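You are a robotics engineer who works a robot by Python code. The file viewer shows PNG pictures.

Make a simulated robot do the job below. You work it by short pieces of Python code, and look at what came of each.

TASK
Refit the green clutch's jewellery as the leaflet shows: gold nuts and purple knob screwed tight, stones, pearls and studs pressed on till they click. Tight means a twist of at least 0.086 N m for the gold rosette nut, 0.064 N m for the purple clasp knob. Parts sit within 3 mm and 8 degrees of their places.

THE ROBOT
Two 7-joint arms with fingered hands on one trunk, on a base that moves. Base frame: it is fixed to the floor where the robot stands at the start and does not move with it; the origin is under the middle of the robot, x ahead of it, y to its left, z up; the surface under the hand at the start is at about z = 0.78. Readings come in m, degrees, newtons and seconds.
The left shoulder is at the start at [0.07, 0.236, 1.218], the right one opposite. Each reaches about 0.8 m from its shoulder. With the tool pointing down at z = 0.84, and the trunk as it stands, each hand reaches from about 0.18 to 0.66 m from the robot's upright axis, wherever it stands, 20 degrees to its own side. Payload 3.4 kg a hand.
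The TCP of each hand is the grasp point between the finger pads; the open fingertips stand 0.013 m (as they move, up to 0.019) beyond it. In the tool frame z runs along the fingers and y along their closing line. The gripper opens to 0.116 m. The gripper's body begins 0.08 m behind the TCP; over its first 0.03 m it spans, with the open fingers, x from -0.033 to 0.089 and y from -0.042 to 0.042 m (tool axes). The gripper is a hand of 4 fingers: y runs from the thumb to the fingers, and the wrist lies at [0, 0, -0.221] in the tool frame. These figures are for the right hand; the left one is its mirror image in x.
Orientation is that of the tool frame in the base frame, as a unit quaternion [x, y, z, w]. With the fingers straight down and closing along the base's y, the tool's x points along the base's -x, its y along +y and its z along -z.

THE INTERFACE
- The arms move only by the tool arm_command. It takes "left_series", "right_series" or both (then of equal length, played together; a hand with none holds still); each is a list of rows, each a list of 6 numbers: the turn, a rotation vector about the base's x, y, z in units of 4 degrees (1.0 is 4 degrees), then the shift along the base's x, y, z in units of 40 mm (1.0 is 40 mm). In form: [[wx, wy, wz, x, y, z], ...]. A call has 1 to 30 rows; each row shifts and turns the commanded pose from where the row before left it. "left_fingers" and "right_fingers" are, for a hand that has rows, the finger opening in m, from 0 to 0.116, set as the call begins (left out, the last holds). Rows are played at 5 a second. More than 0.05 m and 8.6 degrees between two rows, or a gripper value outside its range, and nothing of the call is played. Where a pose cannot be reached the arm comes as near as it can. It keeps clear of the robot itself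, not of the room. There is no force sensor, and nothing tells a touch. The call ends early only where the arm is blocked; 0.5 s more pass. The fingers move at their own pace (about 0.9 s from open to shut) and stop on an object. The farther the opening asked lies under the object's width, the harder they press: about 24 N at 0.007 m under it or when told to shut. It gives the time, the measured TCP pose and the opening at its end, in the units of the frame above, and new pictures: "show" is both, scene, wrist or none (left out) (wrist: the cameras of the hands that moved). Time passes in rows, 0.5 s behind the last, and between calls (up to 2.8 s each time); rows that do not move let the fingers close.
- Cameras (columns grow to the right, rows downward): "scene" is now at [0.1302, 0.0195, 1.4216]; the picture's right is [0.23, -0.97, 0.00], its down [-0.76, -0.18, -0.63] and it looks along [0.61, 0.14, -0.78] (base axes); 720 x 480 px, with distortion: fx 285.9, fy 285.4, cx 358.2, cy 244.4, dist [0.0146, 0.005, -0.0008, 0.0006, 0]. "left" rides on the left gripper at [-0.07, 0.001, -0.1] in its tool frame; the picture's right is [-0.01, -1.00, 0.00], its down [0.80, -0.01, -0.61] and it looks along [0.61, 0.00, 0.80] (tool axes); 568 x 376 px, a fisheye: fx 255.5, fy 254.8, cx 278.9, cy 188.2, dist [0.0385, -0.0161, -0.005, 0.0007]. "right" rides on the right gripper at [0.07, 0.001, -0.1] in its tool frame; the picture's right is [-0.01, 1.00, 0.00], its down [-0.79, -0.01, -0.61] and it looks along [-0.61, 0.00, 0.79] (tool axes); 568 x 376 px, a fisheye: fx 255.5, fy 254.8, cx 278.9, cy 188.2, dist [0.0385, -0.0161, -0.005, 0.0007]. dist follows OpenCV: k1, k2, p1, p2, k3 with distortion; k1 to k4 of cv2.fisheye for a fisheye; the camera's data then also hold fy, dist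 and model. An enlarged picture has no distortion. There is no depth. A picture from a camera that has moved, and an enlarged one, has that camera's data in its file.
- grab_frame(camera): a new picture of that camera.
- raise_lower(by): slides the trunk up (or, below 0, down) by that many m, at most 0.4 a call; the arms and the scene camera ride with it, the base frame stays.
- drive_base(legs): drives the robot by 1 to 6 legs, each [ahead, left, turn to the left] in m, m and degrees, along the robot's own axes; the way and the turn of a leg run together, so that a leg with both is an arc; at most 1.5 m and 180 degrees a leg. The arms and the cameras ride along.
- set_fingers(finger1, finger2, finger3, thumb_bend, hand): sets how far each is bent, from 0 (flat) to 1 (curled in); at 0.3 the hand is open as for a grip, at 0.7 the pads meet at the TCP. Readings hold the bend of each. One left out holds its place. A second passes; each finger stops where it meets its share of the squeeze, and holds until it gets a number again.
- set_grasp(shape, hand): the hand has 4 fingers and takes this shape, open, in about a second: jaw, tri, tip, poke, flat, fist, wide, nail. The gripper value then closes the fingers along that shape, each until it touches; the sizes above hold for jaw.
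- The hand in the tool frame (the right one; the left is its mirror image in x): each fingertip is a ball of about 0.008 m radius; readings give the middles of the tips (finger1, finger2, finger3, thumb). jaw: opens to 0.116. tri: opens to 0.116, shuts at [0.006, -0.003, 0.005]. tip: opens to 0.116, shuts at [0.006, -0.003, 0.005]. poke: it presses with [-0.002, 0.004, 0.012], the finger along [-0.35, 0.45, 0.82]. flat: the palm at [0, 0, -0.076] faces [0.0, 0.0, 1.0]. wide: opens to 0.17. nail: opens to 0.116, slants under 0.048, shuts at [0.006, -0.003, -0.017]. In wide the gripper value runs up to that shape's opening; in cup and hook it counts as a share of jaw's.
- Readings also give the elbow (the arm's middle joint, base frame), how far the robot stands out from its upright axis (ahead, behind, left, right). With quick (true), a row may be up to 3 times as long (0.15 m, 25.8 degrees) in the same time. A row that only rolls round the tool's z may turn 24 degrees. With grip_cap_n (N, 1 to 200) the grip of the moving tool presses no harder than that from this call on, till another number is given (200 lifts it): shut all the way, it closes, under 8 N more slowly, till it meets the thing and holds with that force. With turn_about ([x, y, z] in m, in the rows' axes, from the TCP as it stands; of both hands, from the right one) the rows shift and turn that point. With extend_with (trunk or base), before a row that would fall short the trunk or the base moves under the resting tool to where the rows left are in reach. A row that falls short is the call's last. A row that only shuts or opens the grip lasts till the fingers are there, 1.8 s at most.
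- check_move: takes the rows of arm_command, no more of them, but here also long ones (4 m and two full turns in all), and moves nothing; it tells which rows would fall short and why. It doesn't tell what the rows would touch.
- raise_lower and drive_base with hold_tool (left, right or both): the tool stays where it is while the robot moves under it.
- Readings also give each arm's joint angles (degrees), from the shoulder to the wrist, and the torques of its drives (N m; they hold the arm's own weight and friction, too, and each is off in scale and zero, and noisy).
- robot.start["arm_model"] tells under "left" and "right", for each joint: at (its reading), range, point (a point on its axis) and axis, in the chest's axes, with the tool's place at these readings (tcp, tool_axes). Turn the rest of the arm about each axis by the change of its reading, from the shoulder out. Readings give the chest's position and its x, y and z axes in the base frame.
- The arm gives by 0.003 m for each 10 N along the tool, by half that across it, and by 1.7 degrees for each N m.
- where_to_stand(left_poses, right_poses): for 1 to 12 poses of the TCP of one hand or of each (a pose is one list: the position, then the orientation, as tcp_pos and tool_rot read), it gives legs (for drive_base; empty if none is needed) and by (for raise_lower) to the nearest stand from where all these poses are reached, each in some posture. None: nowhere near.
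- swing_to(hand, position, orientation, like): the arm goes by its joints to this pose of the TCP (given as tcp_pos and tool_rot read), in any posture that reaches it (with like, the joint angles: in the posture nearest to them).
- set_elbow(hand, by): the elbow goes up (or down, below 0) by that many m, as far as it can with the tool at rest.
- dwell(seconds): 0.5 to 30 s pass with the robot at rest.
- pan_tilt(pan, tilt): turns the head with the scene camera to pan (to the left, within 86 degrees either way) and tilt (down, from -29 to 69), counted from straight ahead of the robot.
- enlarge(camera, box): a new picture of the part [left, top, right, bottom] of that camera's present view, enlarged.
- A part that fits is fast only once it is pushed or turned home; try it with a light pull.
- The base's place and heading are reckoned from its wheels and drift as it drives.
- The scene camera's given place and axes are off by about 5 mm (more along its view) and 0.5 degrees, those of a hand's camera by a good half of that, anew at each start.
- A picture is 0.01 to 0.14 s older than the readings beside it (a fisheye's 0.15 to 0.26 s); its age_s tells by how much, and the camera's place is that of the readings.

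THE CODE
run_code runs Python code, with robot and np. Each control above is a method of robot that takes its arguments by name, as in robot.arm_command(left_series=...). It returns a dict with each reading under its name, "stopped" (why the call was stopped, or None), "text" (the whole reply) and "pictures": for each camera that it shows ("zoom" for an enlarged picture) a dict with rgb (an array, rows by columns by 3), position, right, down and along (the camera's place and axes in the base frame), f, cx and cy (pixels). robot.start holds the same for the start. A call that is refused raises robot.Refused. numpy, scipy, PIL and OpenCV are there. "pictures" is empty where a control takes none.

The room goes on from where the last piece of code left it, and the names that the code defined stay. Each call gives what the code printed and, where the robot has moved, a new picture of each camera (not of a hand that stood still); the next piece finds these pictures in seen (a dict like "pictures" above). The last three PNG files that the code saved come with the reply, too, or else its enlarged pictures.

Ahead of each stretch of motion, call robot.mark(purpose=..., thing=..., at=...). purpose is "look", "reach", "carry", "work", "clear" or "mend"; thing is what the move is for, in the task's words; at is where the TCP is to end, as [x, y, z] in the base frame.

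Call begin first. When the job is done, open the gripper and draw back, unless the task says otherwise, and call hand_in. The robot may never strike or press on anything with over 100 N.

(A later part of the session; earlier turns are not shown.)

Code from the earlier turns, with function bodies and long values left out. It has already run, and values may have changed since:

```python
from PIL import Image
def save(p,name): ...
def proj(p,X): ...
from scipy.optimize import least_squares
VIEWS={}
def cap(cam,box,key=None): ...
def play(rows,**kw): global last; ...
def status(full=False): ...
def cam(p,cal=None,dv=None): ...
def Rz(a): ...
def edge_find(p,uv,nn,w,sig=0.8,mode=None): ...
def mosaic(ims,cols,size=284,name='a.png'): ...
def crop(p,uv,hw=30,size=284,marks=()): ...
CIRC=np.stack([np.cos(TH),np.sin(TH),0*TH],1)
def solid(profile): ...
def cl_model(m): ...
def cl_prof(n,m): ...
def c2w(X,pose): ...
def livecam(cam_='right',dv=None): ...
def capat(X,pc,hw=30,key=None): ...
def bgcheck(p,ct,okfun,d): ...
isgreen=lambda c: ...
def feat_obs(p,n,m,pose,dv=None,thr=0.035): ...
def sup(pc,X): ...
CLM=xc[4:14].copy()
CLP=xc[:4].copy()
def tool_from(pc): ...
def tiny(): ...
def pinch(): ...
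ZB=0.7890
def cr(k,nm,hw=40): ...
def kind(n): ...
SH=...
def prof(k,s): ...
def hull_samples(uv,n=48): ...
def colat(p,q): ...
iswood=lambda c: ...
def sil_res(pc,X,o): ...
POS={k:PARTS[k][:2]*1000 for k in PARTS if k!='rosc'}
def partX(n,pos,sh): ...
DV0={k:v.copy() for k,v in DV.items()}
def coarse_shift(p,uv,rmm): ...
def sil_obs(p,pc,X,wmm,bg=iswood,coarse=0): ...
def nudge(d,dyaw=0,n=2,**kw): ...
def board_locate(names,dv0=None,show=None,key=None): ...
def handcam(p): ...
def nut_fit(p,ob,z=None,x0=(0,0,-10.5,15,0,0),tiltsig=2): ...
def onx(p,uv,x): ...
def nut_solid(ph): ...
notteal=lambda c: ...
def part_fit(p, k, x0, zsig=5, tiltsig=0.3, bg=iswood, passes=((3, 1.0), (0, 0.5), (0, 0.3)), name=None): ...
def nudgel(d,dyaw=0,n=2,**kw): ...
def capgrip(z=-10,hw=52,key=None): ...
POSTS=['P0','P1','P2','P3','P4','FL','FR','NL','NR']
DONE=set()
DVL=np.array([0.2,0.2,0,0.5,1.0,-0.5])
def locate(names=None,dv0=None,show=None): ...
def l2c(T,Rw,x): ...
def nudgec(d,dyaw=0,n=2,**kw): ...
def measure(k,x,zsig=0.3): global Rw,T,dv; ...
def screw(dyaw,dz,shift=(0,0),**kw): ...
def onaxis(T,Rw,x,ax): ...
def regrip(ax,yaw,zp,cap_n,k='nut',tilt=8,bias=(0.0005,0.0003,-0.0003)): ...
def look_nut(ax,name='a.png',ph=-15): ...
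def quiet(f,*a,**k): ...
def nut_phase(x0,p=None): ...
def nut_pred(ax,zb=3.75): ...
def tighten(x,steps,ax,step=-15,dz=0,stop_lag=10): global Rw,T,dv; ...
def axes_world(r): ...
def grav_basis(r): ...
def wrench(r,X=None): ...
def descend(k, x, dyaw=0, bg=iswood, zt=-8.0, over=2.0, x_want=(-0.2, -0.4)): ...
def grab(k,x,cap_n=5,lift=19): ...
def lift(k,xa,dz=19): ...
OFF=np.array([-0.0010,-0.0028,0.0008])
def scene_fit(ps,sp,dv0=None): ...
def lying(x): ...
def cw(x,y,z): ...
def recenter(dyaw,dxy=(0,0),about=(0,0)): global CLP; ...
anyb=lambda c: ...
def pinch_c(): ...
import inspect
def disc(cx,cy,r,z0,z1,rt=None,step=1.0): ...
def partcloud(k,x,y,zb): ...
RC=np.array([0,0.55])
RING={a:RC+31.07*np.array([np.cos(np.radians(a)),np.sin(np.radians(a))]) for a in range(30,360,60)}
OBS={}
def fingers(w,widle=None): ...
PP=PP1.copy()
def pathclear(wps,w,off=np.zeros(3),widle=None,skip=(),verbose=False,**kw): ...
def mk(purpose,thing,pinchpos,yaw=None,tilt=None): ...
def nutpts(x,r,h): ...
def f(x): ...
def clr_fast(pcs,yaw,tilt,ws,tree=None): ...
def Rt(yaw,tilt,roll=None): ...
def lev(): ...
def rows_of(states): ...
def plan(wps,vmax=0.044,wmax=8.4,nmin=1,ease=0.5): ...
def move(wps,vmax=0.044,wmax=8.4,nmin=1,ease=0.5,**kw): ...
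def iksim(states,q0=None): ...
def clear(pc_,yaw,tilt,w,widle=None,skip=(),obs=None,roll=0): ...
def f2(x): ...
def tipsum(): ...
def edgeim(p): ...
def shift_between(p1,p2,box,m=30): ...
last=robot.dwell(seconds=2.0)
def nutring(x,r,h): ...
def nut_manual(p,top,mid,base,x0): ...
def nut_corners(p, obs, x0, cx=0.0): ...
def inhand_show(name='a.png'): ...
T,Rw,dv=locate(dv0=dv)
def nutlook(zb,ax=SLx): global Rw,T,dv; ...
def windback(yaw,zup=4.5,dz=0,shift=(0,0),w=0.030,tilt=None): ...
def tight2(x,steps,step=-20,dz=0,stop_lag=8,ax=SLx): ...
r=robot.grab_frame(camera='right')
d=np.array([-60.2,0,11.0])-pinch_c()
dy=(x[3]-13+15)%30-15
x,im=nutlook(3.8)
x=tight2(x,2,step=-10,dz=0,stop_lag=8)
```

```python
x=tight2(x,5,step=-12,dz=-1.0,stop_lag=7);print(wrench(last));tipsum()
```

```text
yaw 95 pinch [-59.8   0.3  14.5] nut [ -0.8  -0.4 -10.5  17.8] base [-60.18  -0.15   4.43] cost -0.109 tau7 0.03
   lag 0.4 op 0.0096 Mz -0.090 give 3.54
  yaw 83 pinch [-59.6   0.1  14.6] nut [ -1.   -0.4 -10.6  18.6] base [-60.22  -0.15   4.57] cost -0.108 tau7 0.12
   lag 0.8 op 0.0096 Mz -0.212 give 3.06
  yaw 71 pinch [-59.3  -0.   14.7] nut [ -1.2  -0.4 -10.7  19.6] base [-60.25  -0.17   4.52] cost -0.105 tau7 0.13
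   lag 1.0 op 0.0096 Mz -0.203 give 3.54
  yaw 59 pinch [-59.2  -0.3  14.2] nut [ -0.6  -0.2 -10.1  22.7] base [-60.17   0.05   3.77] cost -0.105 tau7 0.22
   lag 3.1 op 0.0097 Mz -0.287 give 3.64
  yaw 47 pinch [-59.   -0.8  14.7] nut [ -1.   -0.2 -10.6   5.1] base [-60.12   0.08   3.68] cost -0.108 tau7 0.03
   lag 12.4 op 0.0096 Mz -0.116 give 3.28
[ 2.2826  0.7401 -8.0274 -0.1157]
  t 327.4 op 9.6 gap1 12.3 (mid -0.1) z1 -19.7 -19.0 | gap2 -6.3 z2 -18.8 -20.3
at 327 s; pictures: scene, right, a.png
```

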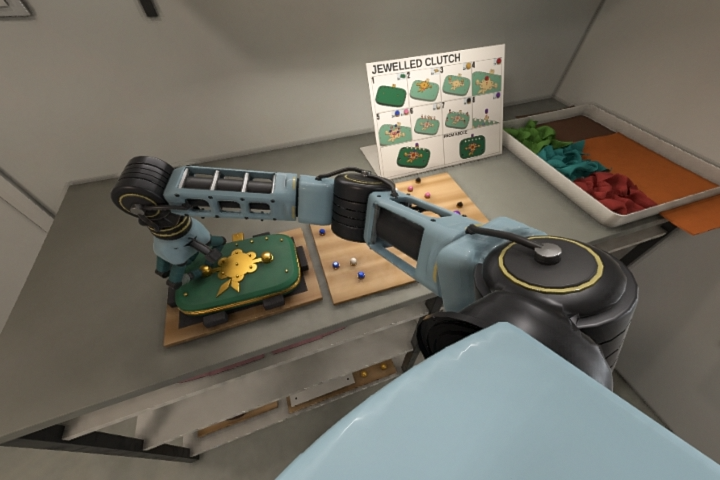

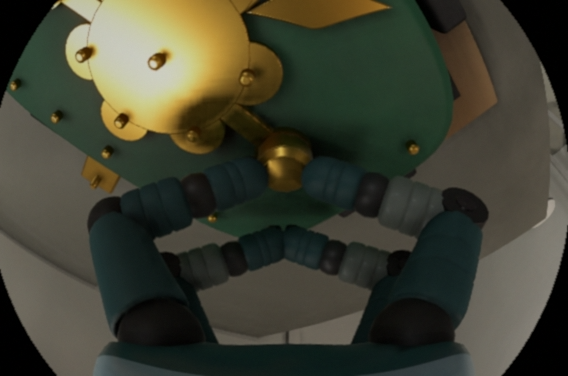

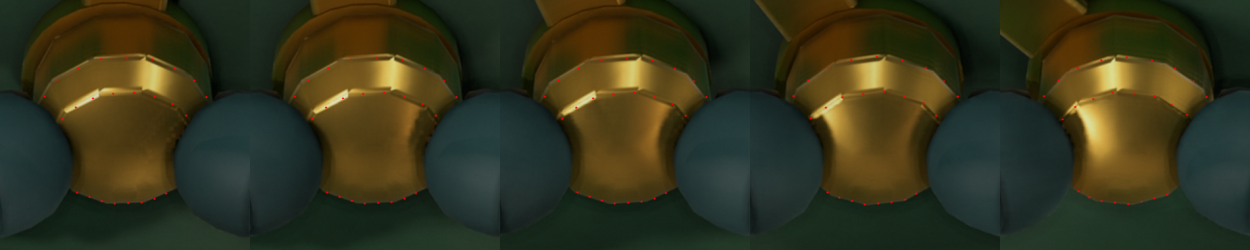

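```python
mk('clear','gold nut',cw(-10,0,42),63.5,2)
play([[0]*6]*1,right_fingers=0.031)
off=np.array([-.0005,-.0035,0.])
move([(cw(-59,0,30)+off,50,7),(cw(-8,2,42)+off,63.5,2)],vmax=0.02);status()
OBS['SL']=partcloud('nut',-60.2,0,3.75)
T,Rw,dv=locate(dv0=dv);print(pinch_c())
print(DONE,list(POSTS));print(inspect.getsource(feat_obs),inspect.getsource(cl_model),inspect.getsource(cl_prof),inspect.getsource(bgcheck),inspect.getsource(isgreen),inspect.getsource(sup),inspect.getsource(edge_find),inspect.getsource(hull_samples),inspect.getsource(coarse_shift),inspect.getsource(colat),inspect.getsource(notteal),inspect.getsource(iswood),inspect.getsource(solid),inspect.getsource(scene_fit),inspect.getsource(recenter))
save(livecam(),'a.png')
```

```text
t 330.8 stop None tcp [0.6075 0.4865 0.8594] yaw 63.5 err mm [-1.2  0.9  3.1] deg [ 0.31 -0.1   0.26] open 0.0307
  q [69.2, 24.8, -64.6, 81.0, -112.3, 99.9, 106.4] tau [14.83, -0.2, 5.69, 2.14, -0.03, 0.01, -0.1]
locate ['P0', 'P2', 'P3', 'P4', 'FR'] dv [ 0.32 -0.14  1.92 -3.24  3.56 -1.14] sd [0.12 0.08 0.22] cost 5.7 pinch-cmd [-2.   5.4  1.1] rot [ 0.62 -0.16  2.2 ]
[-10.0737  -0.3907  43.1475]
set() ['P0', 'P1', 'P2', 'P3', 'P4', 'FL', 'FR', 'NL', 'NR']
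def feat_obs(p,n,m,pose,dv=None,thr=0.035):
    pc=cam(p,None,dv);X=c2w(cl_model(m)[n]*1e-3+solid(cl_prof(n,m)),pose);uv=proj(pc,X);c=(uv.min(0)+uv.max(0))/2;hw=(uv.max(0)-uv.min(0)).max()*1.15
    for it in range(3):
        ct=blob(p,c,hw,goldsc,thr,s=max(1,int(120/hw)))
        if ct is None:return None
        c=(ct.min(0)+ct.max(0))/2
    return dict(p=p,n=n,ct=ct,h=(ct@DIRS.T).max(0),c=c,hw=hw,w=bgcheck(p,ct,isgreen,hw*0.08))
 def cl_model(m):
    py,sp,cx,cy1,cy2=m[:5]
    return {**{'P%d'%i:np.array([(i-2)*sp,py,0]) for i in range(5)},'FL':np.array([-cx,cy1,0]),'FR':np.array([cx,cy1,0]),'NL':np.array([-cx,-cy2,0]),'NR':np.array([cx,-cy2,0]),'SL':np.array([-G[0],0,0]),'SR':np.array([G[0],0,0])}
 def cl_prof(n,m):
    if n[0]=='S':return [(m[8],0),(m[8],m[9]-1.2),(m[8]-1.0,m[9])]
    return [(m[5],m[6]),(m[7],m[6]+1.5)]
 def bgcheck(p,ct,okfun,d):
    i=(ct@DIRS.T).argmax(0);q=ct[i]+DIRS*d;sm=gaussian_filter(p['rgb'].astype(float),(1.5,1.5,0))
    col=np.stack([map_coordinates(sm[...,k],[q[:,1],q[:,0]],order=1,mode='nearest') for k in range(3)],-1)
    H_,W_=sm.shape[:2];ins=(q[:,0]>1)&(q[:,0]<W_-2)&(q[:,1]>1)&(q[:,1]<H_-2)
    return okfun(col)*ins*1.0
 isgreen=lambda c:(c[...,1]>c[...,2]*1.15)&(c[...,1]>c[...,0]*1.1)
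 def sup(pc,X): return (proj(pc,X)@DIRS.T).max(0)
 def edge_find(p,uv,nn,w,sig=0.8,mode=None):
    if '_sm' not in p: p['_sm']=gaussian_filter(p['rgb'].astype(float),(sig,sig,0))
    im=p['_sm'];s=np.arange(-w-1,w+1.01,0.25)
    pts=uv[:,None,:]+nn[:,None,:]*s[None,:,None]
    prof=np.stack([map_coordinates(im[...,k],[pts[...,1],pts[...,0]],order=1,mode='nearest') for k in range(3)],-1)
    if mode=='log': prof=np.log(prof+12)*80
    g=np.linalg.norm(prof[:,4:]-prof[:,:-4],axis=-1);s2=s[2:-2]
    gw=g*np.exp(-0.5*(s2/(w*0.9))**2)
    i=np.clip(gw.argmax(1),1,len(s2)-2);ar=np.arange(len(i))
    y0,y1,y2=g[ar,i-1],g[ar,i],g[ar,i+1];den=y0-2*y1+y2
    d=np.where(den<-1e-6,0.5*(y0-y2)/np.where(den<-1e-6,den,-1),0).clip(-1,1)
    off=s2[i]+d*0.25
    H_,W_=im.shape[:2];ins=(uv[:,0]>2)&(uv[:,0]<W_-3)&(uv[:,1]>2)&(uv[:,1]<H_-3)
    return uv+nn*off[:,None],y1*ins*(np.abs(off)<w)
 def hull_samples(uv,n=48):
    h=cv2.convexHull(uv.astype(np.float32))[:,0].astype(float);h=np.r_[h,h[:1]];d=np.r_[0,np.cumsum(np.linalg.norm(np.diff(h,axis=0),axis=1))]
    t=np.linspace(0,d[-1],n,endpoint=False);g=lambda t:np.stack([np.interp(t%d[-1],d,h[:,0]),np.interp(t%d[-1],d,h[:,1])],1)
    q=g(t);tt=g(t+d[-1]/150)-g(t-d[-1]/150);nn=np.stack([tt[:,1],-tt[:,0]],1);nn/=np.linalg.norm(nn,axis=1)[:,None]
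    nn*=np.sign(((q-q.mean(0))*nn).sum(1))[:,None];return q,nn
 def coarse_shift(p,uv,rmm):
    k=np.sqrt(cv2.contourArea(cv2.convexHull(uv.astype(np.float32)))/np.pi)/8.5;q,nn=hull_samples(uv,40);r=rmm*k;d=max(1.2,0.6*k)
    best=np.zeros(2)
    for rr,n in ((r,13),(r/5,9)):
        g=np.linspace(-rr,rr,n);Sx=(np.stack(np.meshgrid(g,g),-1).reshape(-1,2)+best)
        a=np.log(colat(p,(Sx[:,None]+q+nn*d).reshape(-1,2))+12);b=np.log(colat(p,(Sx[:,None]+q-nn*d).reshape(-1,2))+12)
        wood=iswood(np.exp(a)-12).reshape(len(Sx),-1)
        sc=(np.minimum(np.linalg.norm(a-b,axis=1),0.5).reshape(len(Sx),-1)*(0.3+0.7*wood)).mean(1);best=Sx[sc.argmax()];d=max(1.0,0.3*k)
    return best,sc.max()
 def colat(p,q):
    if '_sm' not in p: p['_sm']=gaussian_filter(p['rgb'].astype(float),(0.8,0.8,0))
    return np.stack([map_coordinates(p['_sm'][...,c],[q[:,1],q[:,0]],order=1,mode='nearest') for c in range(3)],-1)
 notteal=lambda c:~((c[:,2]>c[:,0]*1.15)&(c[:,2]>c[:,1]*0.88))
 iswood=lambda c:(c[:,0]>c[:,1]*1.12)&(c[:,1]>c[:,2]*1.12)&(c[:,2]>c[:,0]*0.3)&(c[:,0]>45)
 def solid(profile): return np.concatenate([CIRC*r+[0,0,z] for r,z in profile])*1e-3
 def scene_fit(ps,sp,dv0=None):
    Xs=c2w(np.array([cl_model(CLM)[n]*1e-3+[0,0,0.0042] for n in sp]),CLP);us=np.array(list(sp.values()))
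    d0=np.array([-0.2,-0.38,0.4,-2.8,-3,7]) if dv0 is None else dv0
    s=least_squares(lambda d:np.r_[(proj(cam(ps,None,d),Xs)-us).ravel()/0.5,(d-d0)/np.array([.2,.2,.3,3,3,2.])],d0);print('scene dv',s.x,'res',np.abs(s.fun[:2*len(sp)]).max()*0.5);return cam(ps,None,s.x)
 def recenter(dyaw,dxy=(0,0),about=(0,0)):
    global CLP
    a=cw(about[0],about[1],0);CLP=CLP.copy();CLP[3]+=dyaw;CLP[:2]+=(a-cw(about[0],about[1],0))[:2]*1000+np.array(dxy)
at 331 s; pictures: scene, right, a.png
```

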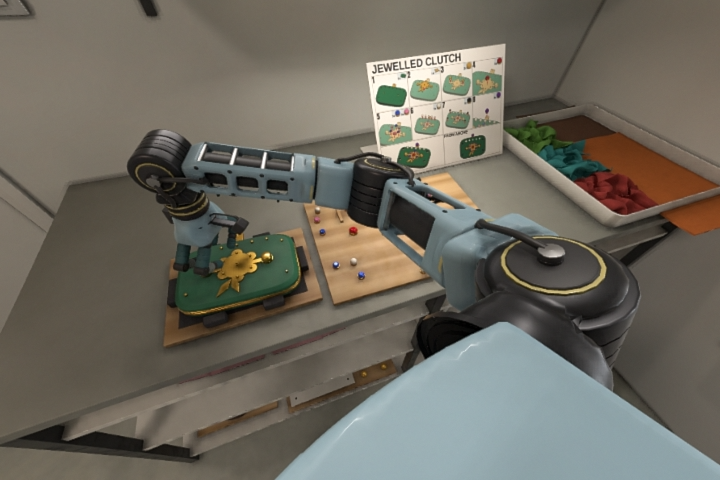

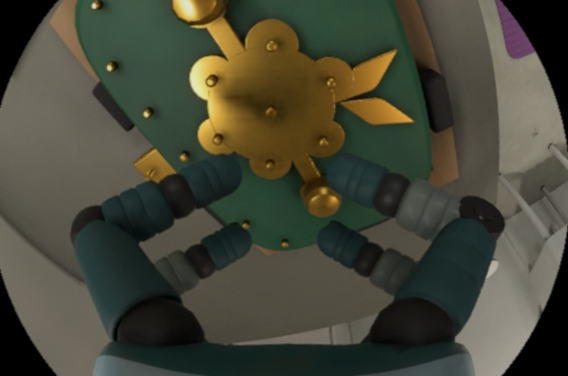

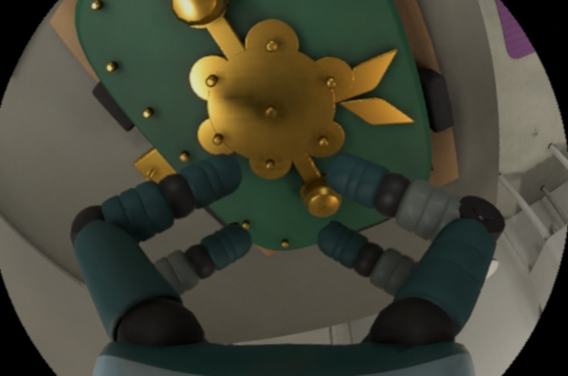

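```python
print(CLM,CIRC.shape)
RP={'C':RC.copy(),**{'R%d'%a:RING[a].copy() for a in RING}}
pc=livecam(dv=dv);RV={};ims=[]
def circ(xy,r,z,n=24,a0=0,a1=360):
    a=np.radians(np.linspace(a0,a1,n,endpoint=(a1-a0<360)));return c2w(np.c_[xy[0]+r*np.cos(a),xy[1]+r*np.sin(a),z+0*a]*1e-3,CLP)
for n,xy in RP.items():
    p=capat(cw(*xy,6),pc,hw=32);RV[n]=p;q=cam(p,None,dv)
    uv=proj(q,np.r_[circ(xy,CLM[7],8.9,12),circ(xy,2.56,3.8,12)]);uv2=proj(q,circ(xy,11.4,3.8,36)) if n!='C' else uv[:0]
    ims.append(crop(p,uv.mean(0),250,380,marks=np.r_[uv,uv2]))
mosaic(ims,4,380)
```

```text
[57.1745 32.0946 95.3788 43.1371 43.155   2.5646  3.6667  1.3     2.4545 11.7043] (32, 3)
at 331 s; pictures: a.png
```

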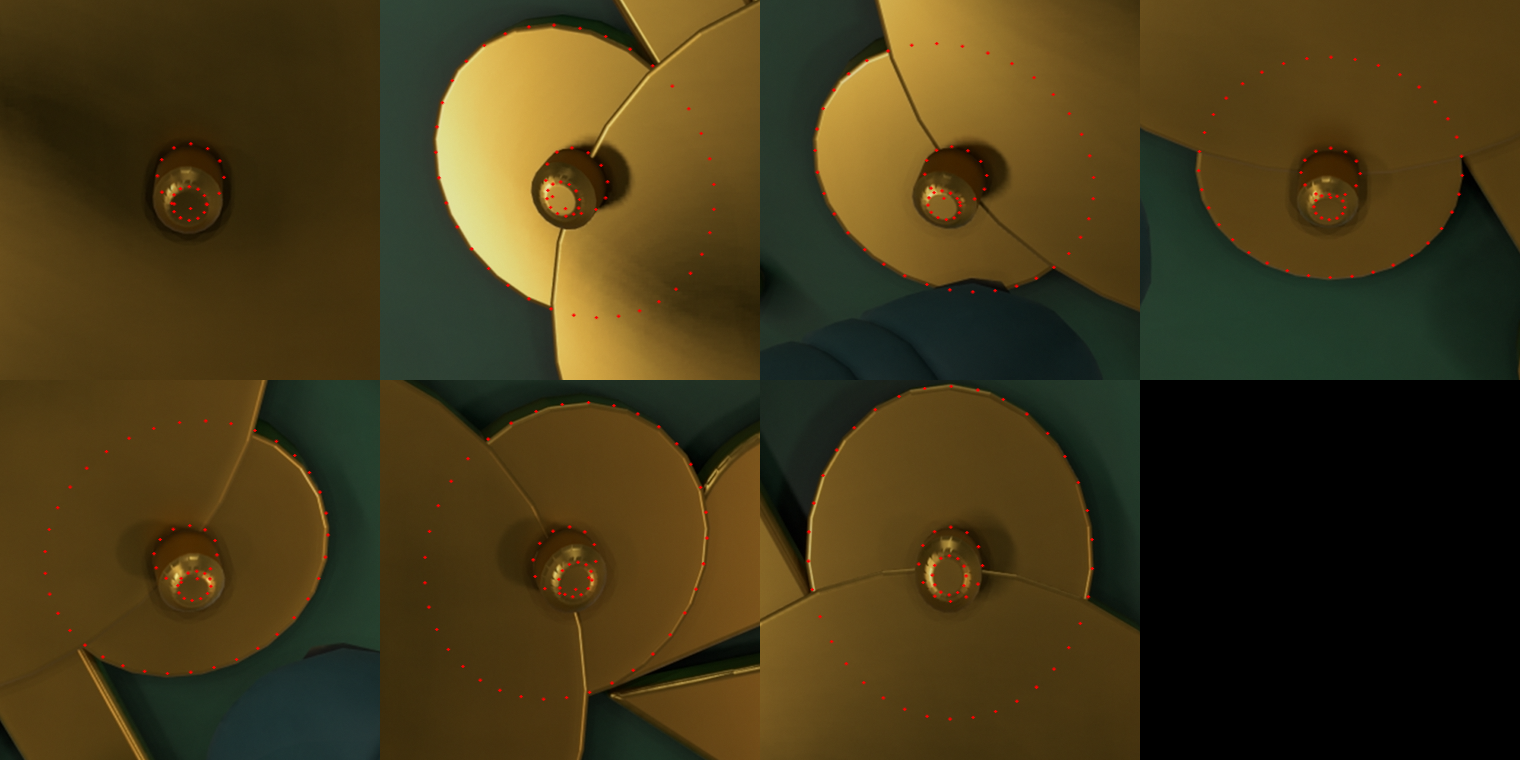

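```python
ROS=np.array([0,0.55,0,31.07,11.4,3.8])   # cx, cy, turn, ring radius, petal radius, top
def rpos(n,ro=None):
    ro=ROS if ro is None else ro
    if n=='C':return ro[:2].copy()
    a=np.radians(int(n[1:])+ro[2]);return ro[:2]+ro[3]*np.array([np.cos(a),np.sin(a)])
def postxy(n): return rpos(n) if n[0] in 'CR' else (np.array([0,91.4]) if n=='K' else cl_model(CLM)[n][:2])
def petal_pts(n,ro=None,dr=0):
    ro=ROS if ro is None else ro;a=int(n[1:]);return circ(rpos(n,ro),ro[4]+dr,ro[5],26,a-88,a+88)
isgold=lambda c:(c[:,0]>c[:,1]*1.08)&(c[:,1]>c[:,2]*1.5)&(c[:,0]>38)
def petal_obs(p,n,dv,wmm):
    pc=cam(p,None,dv);uv=proj(pc,petal_pts(n));t=np.gradient(uv,axis=0);nn=np.c_[t[:,1],-t[:,0]];nn/=np.linalg.norm(nn,axis=1)[:,None]
    o=proj(pc,petal_pts(n,dr=1))-uv;nn*=np.sign((o*nn).sum(1))[:,None];k=pc['f']/np.linalg.norm(petal_pts(n)[0]-pc['position'])*1e-3
    s=np.arange(-wmm*k-1,wmm*k+1.01,0.25);q=uv[:,None]+nn[:,None]*s[None,:,None];pr=np.log(colat(p,q.reshape(-1,2))[:,0]+12).reshape(len(uv),-1)
    g=pr[:,:-6]-pr[:,6:];i=(g*np.exp(-0.5*(s[3:-3]/(wmm*k*1.2))**2)).argmax(1);e=uv+nn*s[3:-3][i][:,None];gm=g[np.arange(len(i)),i]
    H_,W_=p['rgb'].shape[:2];ins=(uv>8).all(1)&(uv[:,0]<W_-8)&(uv[:,1]<H_-8);out=colat(p,e+nn*max(3,0.6*k));inn=colat(p,e-nn*max(3,0.7*k))
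    w=ins*(gm>0.10)*(i>0)*(i<g.shape[1]-1)*isgold(inn)*(out[:,0]<inn[:,0]*0.75)*(out[:,1]>out[:,0]*0.85)*(out[:,1]>out[:,2]*0.98)
    return dict(t='petal',p=p,n=n,e=e,nn=nn,w=w*1.0,k=k)
PLACED={}   # post -> (kind, base height)
def placed_X(n):
    k,zb=PLACED[n];S_=solid(prof(k,SH[k]));return c2w(S_+np.r_[postxy(n),zb]*1e-3,CLP)
def visible(pc,X,m=0.42):
    c=X-pc['position']
    if c@pc['along']<m*np.linalg.norm(c):return False
    u=proj(pc,X)[0];return not(u[0]<20 or u[0]>548 or u[1]<-10 or u[1]>330)
def hidden(pc,X,held=0):
    # is the line of sight blocked by a finger or the held part?
    T_,R_=tool_from(pc);t=np.array(last['right_fingertips'])*1000;P,Rr,I=fingers(t[0,1]-t[3,1]-16,t[1,1]-t[2,1]-16)
    P=np.r_[P,[[x,s*(abs(y)+30)*1.0,z] for x,y in((19,t[0,1]),(-19,t[1,1])) for s in(1,-1) for z in(-40,-50,-60)]];Rr=np.r_[Rr,[10.5]*12]
    if held:P=np.r_[P,[PP*1000+[0,0,3]]];Rr=np.r_[Rr,held]
    W=T_+P*1e-3@R_.T-pc['position'];d=X-pc['position'];L=np.linalg.norm(d);d=d/L;al=W@d
    return ((np.linalg.norm(W-al[:,None]*d,axis=1)*1000<Rr)&(al<L)).any()
def gather(dv):
    pc=livecam(dv=dv);ps=[]
    for n in POSTS:
        if n in PLACED:continue
        X=cw(*postxy(n),4)
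        if visible(pc,X) and not hidden(pc,X):ps.append(('post',n,capat(X,pc,hw=24)))
    for a in RING:
        n='R%d'%a;X=cw(*(rpos(n)+(rpos(n)-ROS[:2])*0.18),3.8)
        if visible(pc,X):ps.append(('petal',n,capat(X,pc,hw=int(np.clip(0.017/np.linalg.norm(X-pc['position'])*265,24,60)))))
    for n in PLACED:
        X=cw(*postxy(n),PLACED[n][1]+7)
        if PLACED[n][0]=='pearl' and visible(pc,X) and not hidden(pc,X):ps.append(('part',n,capat(X,pc,hw=int(np.clip(0.017/np.linalg.norm(X-pc['position'])*265,24,60)))))
    return ps
def observe(ps,dv,wmm,coarse=0):
    O=[]
    for t,n,p in ps:
        if t=='post':
            o=feat_obs(p,n,CLM,CLP,dv)
            if not o or o['w'].sum()<13:continue
            uv=proj(cam(p,None,dv),c2w(cl_model(CLM)[n]*1e-3+solid(cl_prof(n,CLM)),CLP));ra=np.ptp(o['ct'],axis=0)/np.ptp(uv,axis=0)
            if ra.max()<1.45 and ra.min()>0.7:o['t']='post';O.append(o)
        elif t=='petal':
            o=petal_obs(p,n,dv,wmm)
            if o['w'].sum()>=6:O.append(o)
        else:
            o=sil_obs(p,cam(p,None,dv),placed_X(n),wmm,bg=isgreen);o.update(t='part',p=p,n=n)
            o['w']=o['w']*(colat(p,o['e']-o['nn']*max(2.5,0.7*o['k']))[:,2]>55)
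            if o['w'].sum()>=12:O.append(o)
    return O
def resid(O,dv,ro=None):
    res=[]
    for o in O:
        pc=cam(o['p'],None,dv)
        if o['t']=='post':
            X=c2w(cl_model(CLM)[o['n']]*1e-3+solid(cl_prof(o['n'],CLM)),CLP);r=0.5*(sup(pc,X)-o['h'])*np.linalg.norm(X[0]-pc['position'])/pc['f']*1000*o['w']/0.1
        elif o['t']=='petal': r=((proj(pc,petal_pts(o['n'],ro))-o['e'])*o['nn']).sum(1)/o['k']*o['w']/0.2
        else: r=0.4*sil_res(pc,placed_X(o['n']),o)
        res.append(r)
    r=np.concatenate(res);return np.sign(r)*np.sqrt(np.log1p(r*r))
CALV=[]
def loc(dv0=None,first=2.5,keep=False,show=None,verbose=True):
    global T,Rw,dv
    dv=np.array(dv if dv0 is None else dv0,float);ps=gather(dv);pri=DVL.copy();pri[:]=DV0
    for wmm in(first,1.2,0.6,0.5):
        O=observe(ps,dv,wmm)
        if wmm==first and len([o for o in O if o['t']=='post'])>=3:O=[o for o in O if o['t']=='post']
        s=least_squares(lambda d:np.r_[resid(O,d),(d-DV0)/np.array([.5,.5,1.2,2.5,2.5,1.5])],dv);dv=s.x
    sd=np.sqrt(np.diag(np.linalg.inv(s.jac.T@s.jac)));T,Rw=tool_from(cam(O[0]['p'],None,dv))
    if keep:CALV.append((O,dv.copy()))
    if verbose:print('loc',' '.join('%s:%d'%(o['n'],o['w'].sum()) for o in O),'dv',dv.round(2),'sd',sd[3:].round(2),'cost %.0f'%s.cost,'| pinch',pinch_c().round(2),'true-cmd',((T+Rw@PP-pinch())*1000).round(1))
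    if show:
        ims=[]
        for o in O:
            pc=cam(o['p'],None,dv)
            if o['t']=='petal':uv=proj(pc,petal_pts(o['n']))[o['w']>0]
            elif o['t']=='post':uv=hull_samples(proj(pc,c2w(cl_model(CLM)[o['n']]*1e-3+solid(cl_prof(o['n'],CLM)),CLP)),16)[0]
            else:uv=hull_samples(proj(pc,placed_X(o['n'])))[0][o['w']>0]
            ims.append(crop(o['p'],(uv.min(0)+uv.max(0))/2,np.ptp(uv,axis=0).max()*.7+10,250,marks=uv))
        mosaic(ims,min(6,len(ims)),250,show)
    return O
DV0=np.array([0,0,1.8,-1.5,2.0,-1.5])
O=loc(keep=True,show='a.png')
def cal_ros():
    global ROS
    n=len(CALV);r0=np.array([0,0.55,0,31.07,11.4,3.8])
    s=least_squares(lambda x:np.r_[np.concatenate([resid(O,x[6+6*i:12+6*i],x[:6]) for i,(O,_) in enumerate(CALV)]),(x[:6]-r0)/[1,1,1,.2,.2,.3],np.concatenate([(x[6+6*i:12+6*i]-DV0)/[.5,.5,1.2,2.5,2.5,1.5] for i in range(n)])],np.r_[ROS,np.concatenate([d for _,d in CALV])])
    ROS=s.x[:6];print('ROS',ROS.round(3),'sd',np.sqrt(np.diag(np.linalg.inv(s.jac.T@s.jac)))[:6].round(2),'cost %.0f'%s.cost)
cal_ros()
```

```text
loc P0:21 P2:24 P3:24 P4:24 FL:24 FR:24 R30:13 R90:23 R150:26 R210:26 R270:13 R330:26 dv [ 0.26 -0.62  1.89 -3.44  3.63 -1.55] sd [0.04 0.03 0.06] cost 21 | pinch [-10.19  -0.72  42.69] true-cmd [-2.4  5.5  0.7]
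ROS [ 0.005  0.578 -0.05  31.058 11.506  3.817] sd [0.11 0.07 0.05 0.09 0.05 0.28] cost 13
at 331 s; pictures: a.png
```

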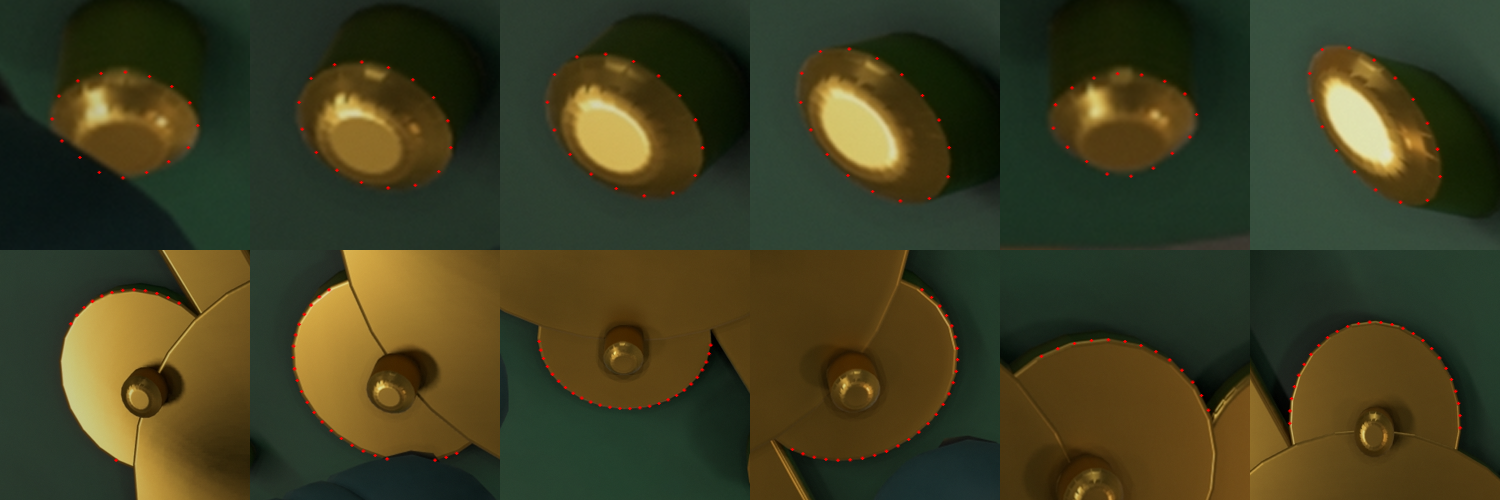

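```python
recenter(-2.5,(3.0,-3.5));CALV=[];DV0=np.array([0,0,0,0,0,-1.5]);dv=DV0.copy()
O=loc(keep=True);print(CLP)
def bw(n,z): return np.r_[POS[n]*1e-3,ZB+z*1e-3]
print({k:v.round(1) for k,v in POS.items()},OFF)
def yaw_for(idle_deg): return (idle_deg+CLP[3])%360
Y=yaw_for(150);print(Y)
wps=[(cw(95,0,45),Y,2),(bw('red',55)+[-0.01,0.035,0],Y,1.5),(bw('red',22)+OFF,Y,1.0)]
st,rows=plan(wps);print(len(st),iksim(st)[[0,len(st)//2,-1]].round(1));print(np.round((st[:,:3]-[0,0,ZB])*1000))
tiny()
```

```text
loc P2:24 P3:24 P4:24 FL:24 FR:24 R30:13 R90:23 R150:26 R210:26 R270:14 R330:25 dv [ 0.31 -0.45 -0.57  0.77 -0.21 -1.38] sd [0.04 0.03 0.06] cost 11 | pinch [-10.08  -0.62  42.87] true-cmd [1.2 2.  0.9]
[601.9212 459.9465 830.5945 -89.0057]
{'pearl1': array([757.4, 272.5]), 'pearl2': array([745.7, 195.6]), 'pearl3': array([777.2,  48. ]), 'pearl4': array([572. , 222.9]), 'pearl5': array([511.7,  79.3]), 'pink1': array([724.4, 279.8]), 'pink2': array([778.2,   3. ]), 'pink3': array([740.2, -32.5]), 'blue1': array([680.6, 273.6]), 'blue2': array([574. , 262.7]), 'blue3': array([533.7, 215.5]), 'red': array([665. , 199.3]), 'black1': array([787.8, 118.2]), 'black2': array([807.7, -32.7]), 'black3': array([682. , -99.6]), 'black4': array([539.9, -56.6]), 'nut1': array([ 567.6, -116.9]), 'nut2': array([ 748.8, -105.7]), 'knob': array([641.8, -65.5])} [-0.001  -0.0028  0.0008]
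60.99433640729589
8 [[  67.6   29.4  -63.9   85.8 -111.6  100.4  107.4    0. ]
 [  57.9   59.5  -57.9  102.7 -104.8   95.2   97.4    0. ]
 [  50.6   70.1  -58.8   98.6 -103.3   84.6   85.     0. ]]
[[600. 442.  85.]
 [601. 407.  86.]
 [604. 365.  87.]
 [615. 322.  83.]
 [635. 279.  72.]
 [652. 242.  59.]
 [660. 215.  41.]
 [664. 196.  23.]]
at 331 s; pictures: t.png
```

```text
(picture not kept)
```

```python
mk('reach','red stone',bw('red',8),Y,1)
move(wps,vmax=0.04);status()
Tb,Rb,dvb,ps_=board_locate([n for n in POS if not n.startswith('nut')])
h=((Tb+Rb@PP)[2]-ZB)*1000
x,im=part_fit(capgrip(z=-h,hw=60),'red',[0,0,-h,0,0,0],zsig=1.0);Image.fromarray(im).save('a.png')
```

```text
t 333.7 stop None tcp [0.6729 0.2174 0.7965] yaw 61.0 err mm [-0.5  4.1  1.4] deg [ 0.5  -0.04 -0.07] open 0.0307
  q [49.4, 70.4, -57.0, 99.3, -103.1, 84.8, 85.0] tau [9.58, 5.18, 5.88, 1.18, -0.02, 0.13, 0.02]
board ['pearl1', 'pearl4', 'pink1', 'blue1', 'blue2', 'blue3', 'red', 'black1'] dv [ 0.01 -0.54  0.24  0.65 -0.26 -1.57] height 23.1 +-0.1 pinch-cmd [-0.7  2.9  0.3]
fit red [  0.19   1.44 -21.9    0.    -0.     0.05] n 40 cost 18.4
at 334 s; pictures: scene, right, a.png
```

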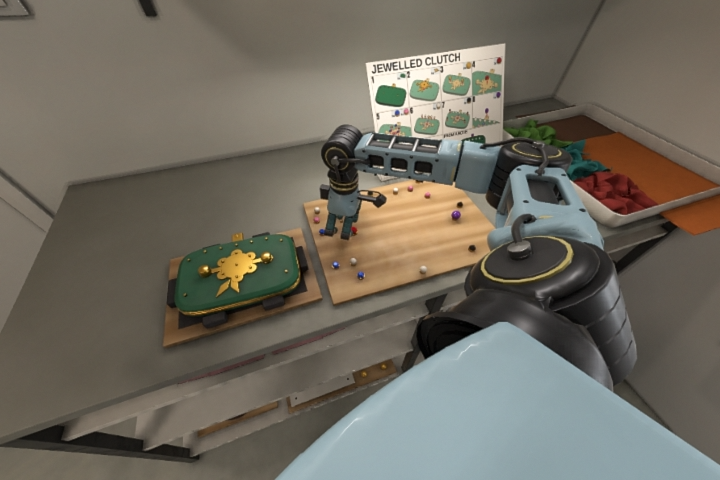

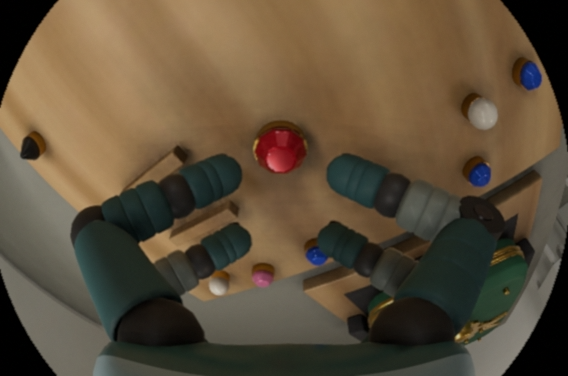

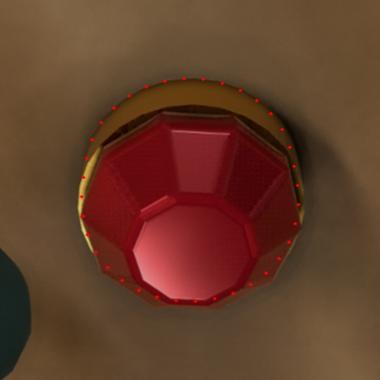

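```python
pc=livecam(dv=dvb);ims=[];PV={}
for n in['red','black1','blue2','pink1','blue3','pearl4']:
    p=capat(bw(n,7),pc,hw=24 if n!='red' else 38);PV[n]=p;q=cam(p,None,dvb)
    xy=ps_.get(n,POS[n]);uv=proj(q,partX(n,xy,SH[kind(n)]));c=(uv.min(0)+uv.max(0))/2
    d=bw(n,7)-q['position'];print(n,'view from vertical %.0f'%np.degrees(np.arccos(-d[2]/np.linalg.norm(d))),'dist %.0f'%(np.linalg.norm(d)*1000))
    q2=dict(p,rgb=np.clip((p['rgb']/255.)**0.7*280,0,255).astype(np.uint8))
    ims.append(crop(q2,c,np.ptp(uv,axis=0).max()*.65,500,marks=hull_samples(uv,24)[0]))
mosaic(ims,3,500)
```

```text
red view from vertical 30 dist 109
black1 view from vertical 59 dist 180
blue2 view from vertical 54 dist 159
pink1 view from vertical 59 dist 181
blue3 view from vertical 53 dist 154
pearl4 view from vertical 46 dist 135
at 334 s; pictures: a.png
```

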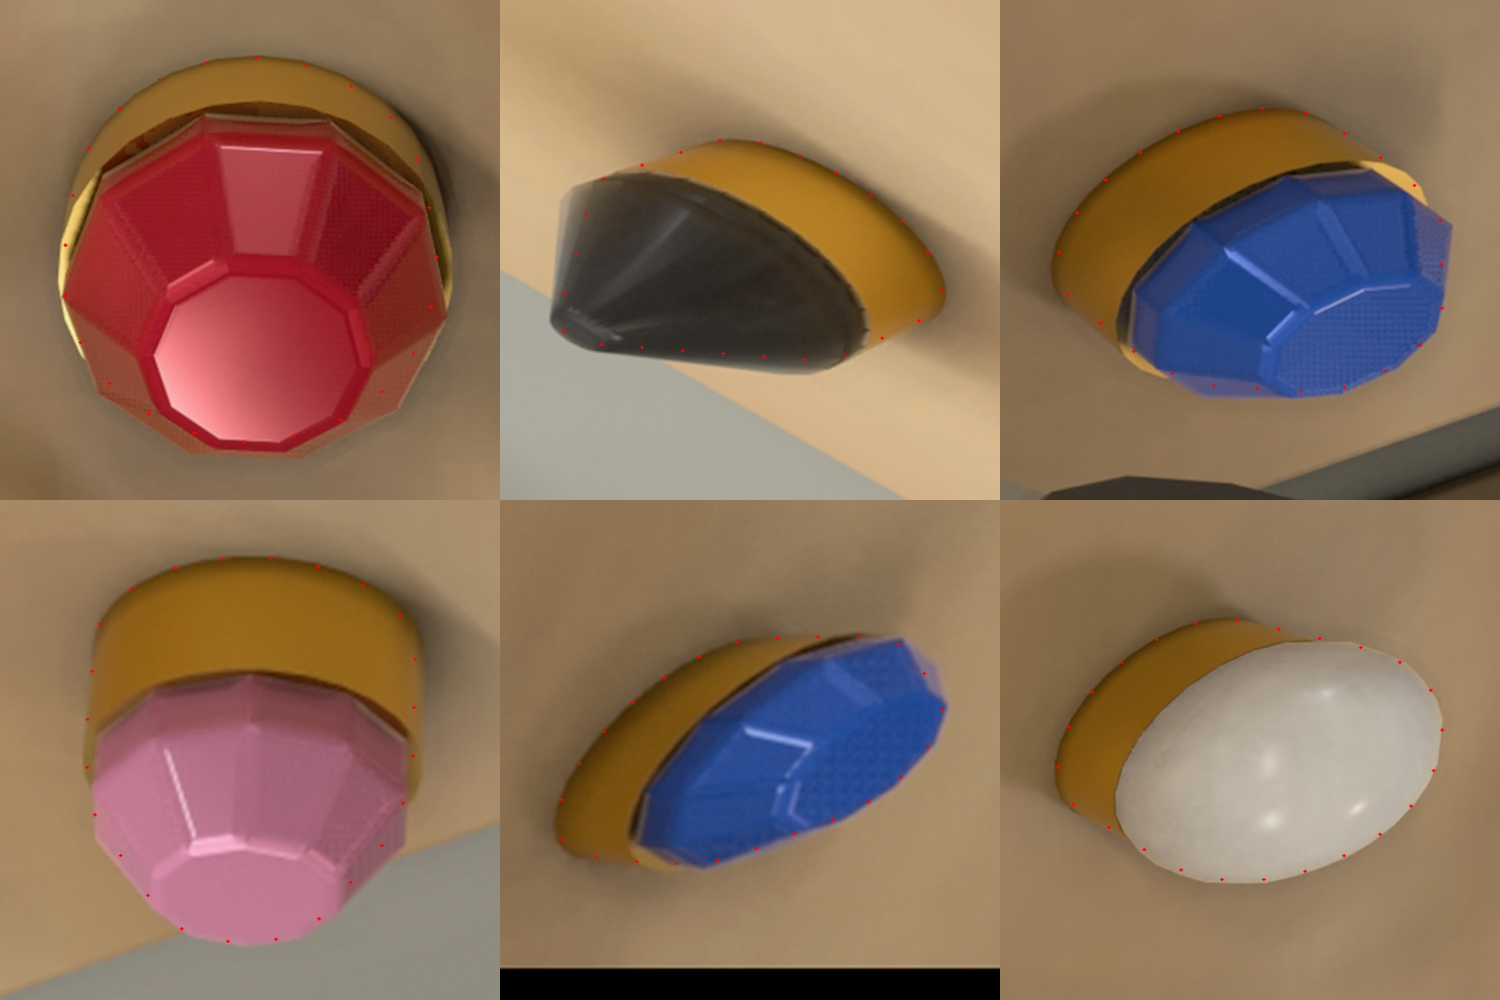

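```python
SH['stone']=np.array([7.73,6.1,7.15,8.6,4.15,13.0]);SH['red']=np.array([10.9,6.1,10.2,9.0,6.0,14.6]);SH['black']=np.array([7.73,6.1,7.3,8.6,2.0,15.5])
for n in['blue1','blue2']:
    if n not in PV:PV[n]=capat(bw(n,7),pc,hw=24)
def fitshape(k,names,sig):
    s0=np.array(SH[k],float);x=np.r_[s0,np.concatenate([ps_.get(n,POS[n]) for n in names])];m=len(s0)
    for w in(0.6,0.4,0.3):
        O=[sil_obs(PV[n],cam(PV[n],None,dvb),partX(n,x[m+2*i:m+2+2*i],x[:m]),w,bg=anyb if k=='black' else iswood) for i,n in enumerate(names)]
        def f(y):
            r=np.concatenate([sil_res(cam(PV[n],None,dvb),partX(n,y[m+2*i:m+2+2*i],y[:m]),O[i]) for i,n in enumerate(names)]);return np.r_[np.sign(r)*np.sqrt(np.log1p(r*r)),(y[:m]-s0)/sig]
        x=least_squares(f,x).x
    print(k,x.round(2));ims=[]
    for i,n in enumerate(names):
        p=PV[n];uv=proj(cam(p,None,dvb),partX(n,x[m+2*i:m+2+2*i],x[:m]));q2=dict(p,rgb=np.clip((p['rgb']/255.)**0.7*280,0,255).astype(np.uint8))
        ims.append(crop(q2,(uv.min(0)+uv.max(0))/2,np.ptp(uv,axis=0).max()*.65,500,marks=hull_samples(uv,36)[0]))
    return x[:m],ims
s1,i1=fitshape('stone',['blue2','pink1','blue3'],np.array([.2,.2,.2,.5,.3,.5]));s2,i2=fitshape('red',['red'],np.array([.2,.2,.3,.5,.3,.4]));s3,i3=fitshape('black',['black1'],np.array([.2,.2,.2,.5,.4,.6]))
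mosaic(i1+i2+i3,3,500)
```

```text
stone [  7.93   6.     7.14   8.87   4.2   12.52 574.17 262.92 724.27 279.95 533.79 215.66]
red [ 11.2    6.11  10.57   8.96   6.    14.6  664.9  199.33]
black [  7.97   6.21   7.28   8.46   1.57  15.9  787.92 118.38]
at 334 s; pictures: a.png
```

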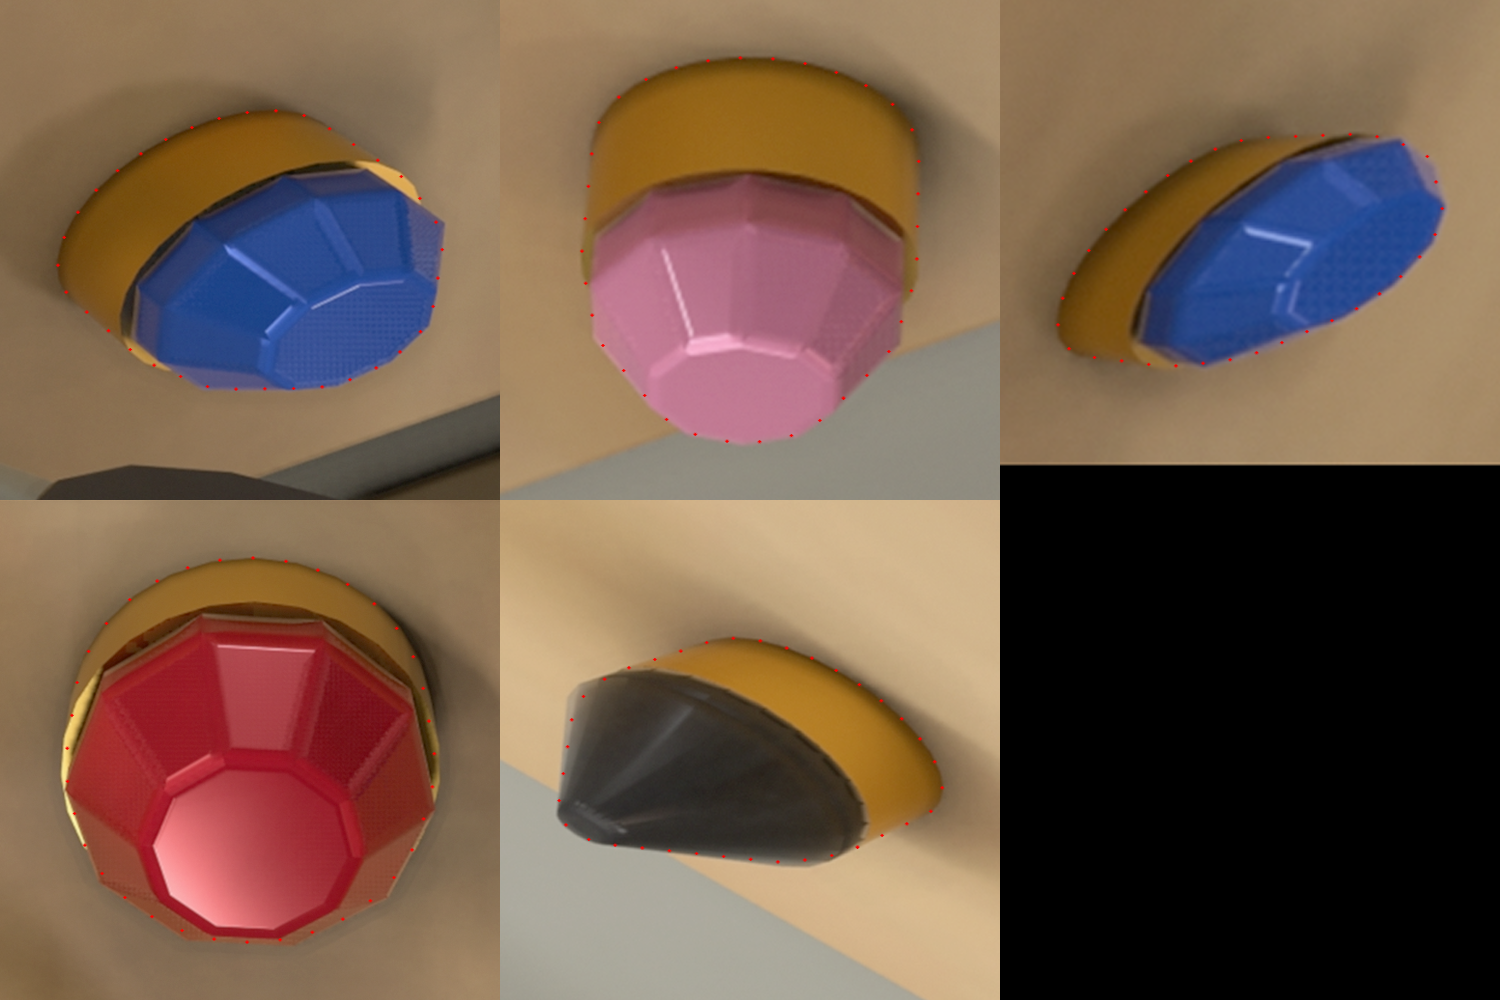

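```python
SH['stone']=np.array([7.9,6.05,7.15,8.85,4.2,12.55]);SH['red']=np.array([11.15,6.1,10.55,9.0,6,14.6]);SH['black']=np.array([7.9,6.1,7.5,8.6,1.7,15.9])
LIVE=[n for n in POS if not n.startswith('nut')]
def blook(n,h0=None):
    global dvb,Tb,Rb
    Tb,Rb,dvb,ps_=board_locate(LIVE,dvb);h=((Tb+Rb@PP)[2]-ZB)*1000
    x,im=part_fit(capgrip(z=-h,hw=60),kind(n),[0,0,-h,0,0,0],zsig=0.3,bg=iswood);return x,im,h
x,i0,h=blook('red')
nudgel([x[0],x[1]+0.3,x[2]+8.0-1.0],n=3);status();print(wrench(last));tipsum()
x,i1,h=blook('red');mosaic([i0,i1],2,380)
```

```text
board ['pearl1', 'pearl4', 'pink1', 'blue1', 'blue2', 'blue3', 'red', 'black1'] dv [ 0.01 -0.49  0.27  0.73 -0.44 -1.51] height 23.1 +-0.1 pinch-cmd [-0.6  2.7  0.3]
fit red [ -0.56   1.34 -23.14   0.     0.01  -0.03] n 42 cost 13.5
t 334.8 stop None tcp [0.6759 0.2157 0.7844] yaw 61.0 err mm [0.8 2.7 5.4] deg [ 0.28 -0.57  0.08] open 0.0307
  q [48.4, 69.8, -57.7, 98.2, -104.5, 83.1, 84.6] tau [6.69, 4.38, 3.8, 0.48, 0.08, 0.07, -0.02]
[-0.5804 -0.5588 -7.2672 -0.0416]
  t 334.8 op 30.7 gap1 32.6 (mid 0.0) z1 -17.7 -17.1 | gap2 28.4 z2 -17.3 -19.8
board ['pearl1', 'pearl4', 'pink1', 'blue1', 'blue2', 'red', 'black1'] dv [ 0.22 -0.26  0.22  0.04  0.55 -1.07] height 11.5 +-0.1 pinch-cmd [-0.8  3.2  4.8]
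fit red [  0.33   0.02 -11.41   0.     0.02  -0.06] n 41 cost 11.8
at 335 s; pictures: scene, right, a.png
```

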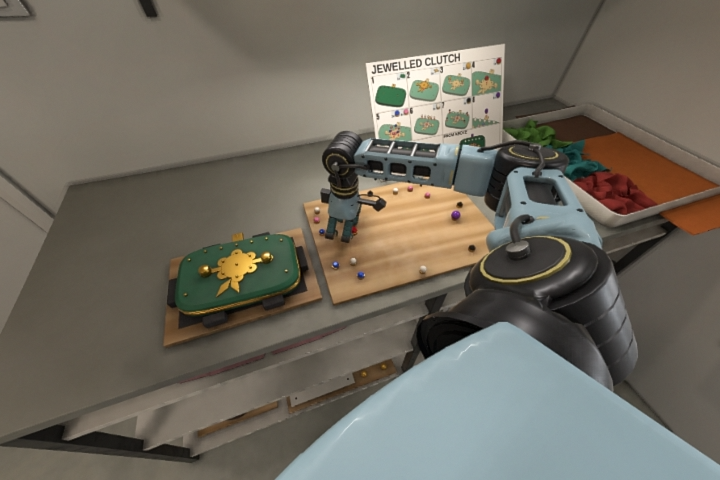

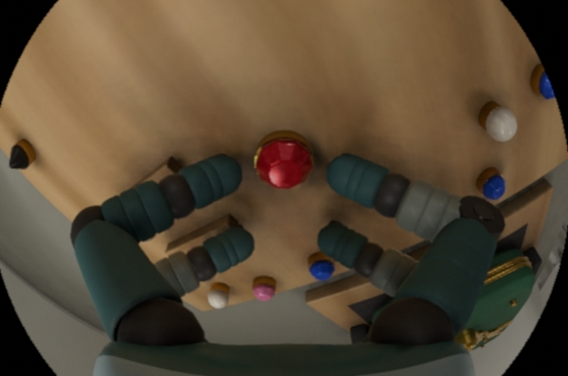

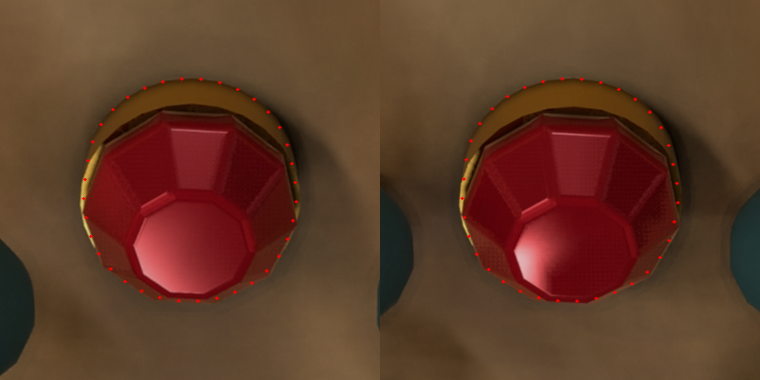

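```python
p=cap('right',[110,140,260,290],'rail');q=dict(p,rgb=np.clip((p['rgb']/255.)**0.7*280,0,255).astype(np.uint8));save(q,'a.png')
ps=livecam('scene');p=capat(bw('pearl2',5),ps,hw=35);save(p,'b.png')
print([ (k,VIEWS[k]['cam']) for k in ('B1','B2','b3','b4')]);save(VIEWS['B1'],'c.png')
```

```text
[('B1', 'scene'), ('B2', 'scene'), ('b3', 'right'), ('b4', 'right')]
at 335 s; pictures: a.png, b.png, c.png
```

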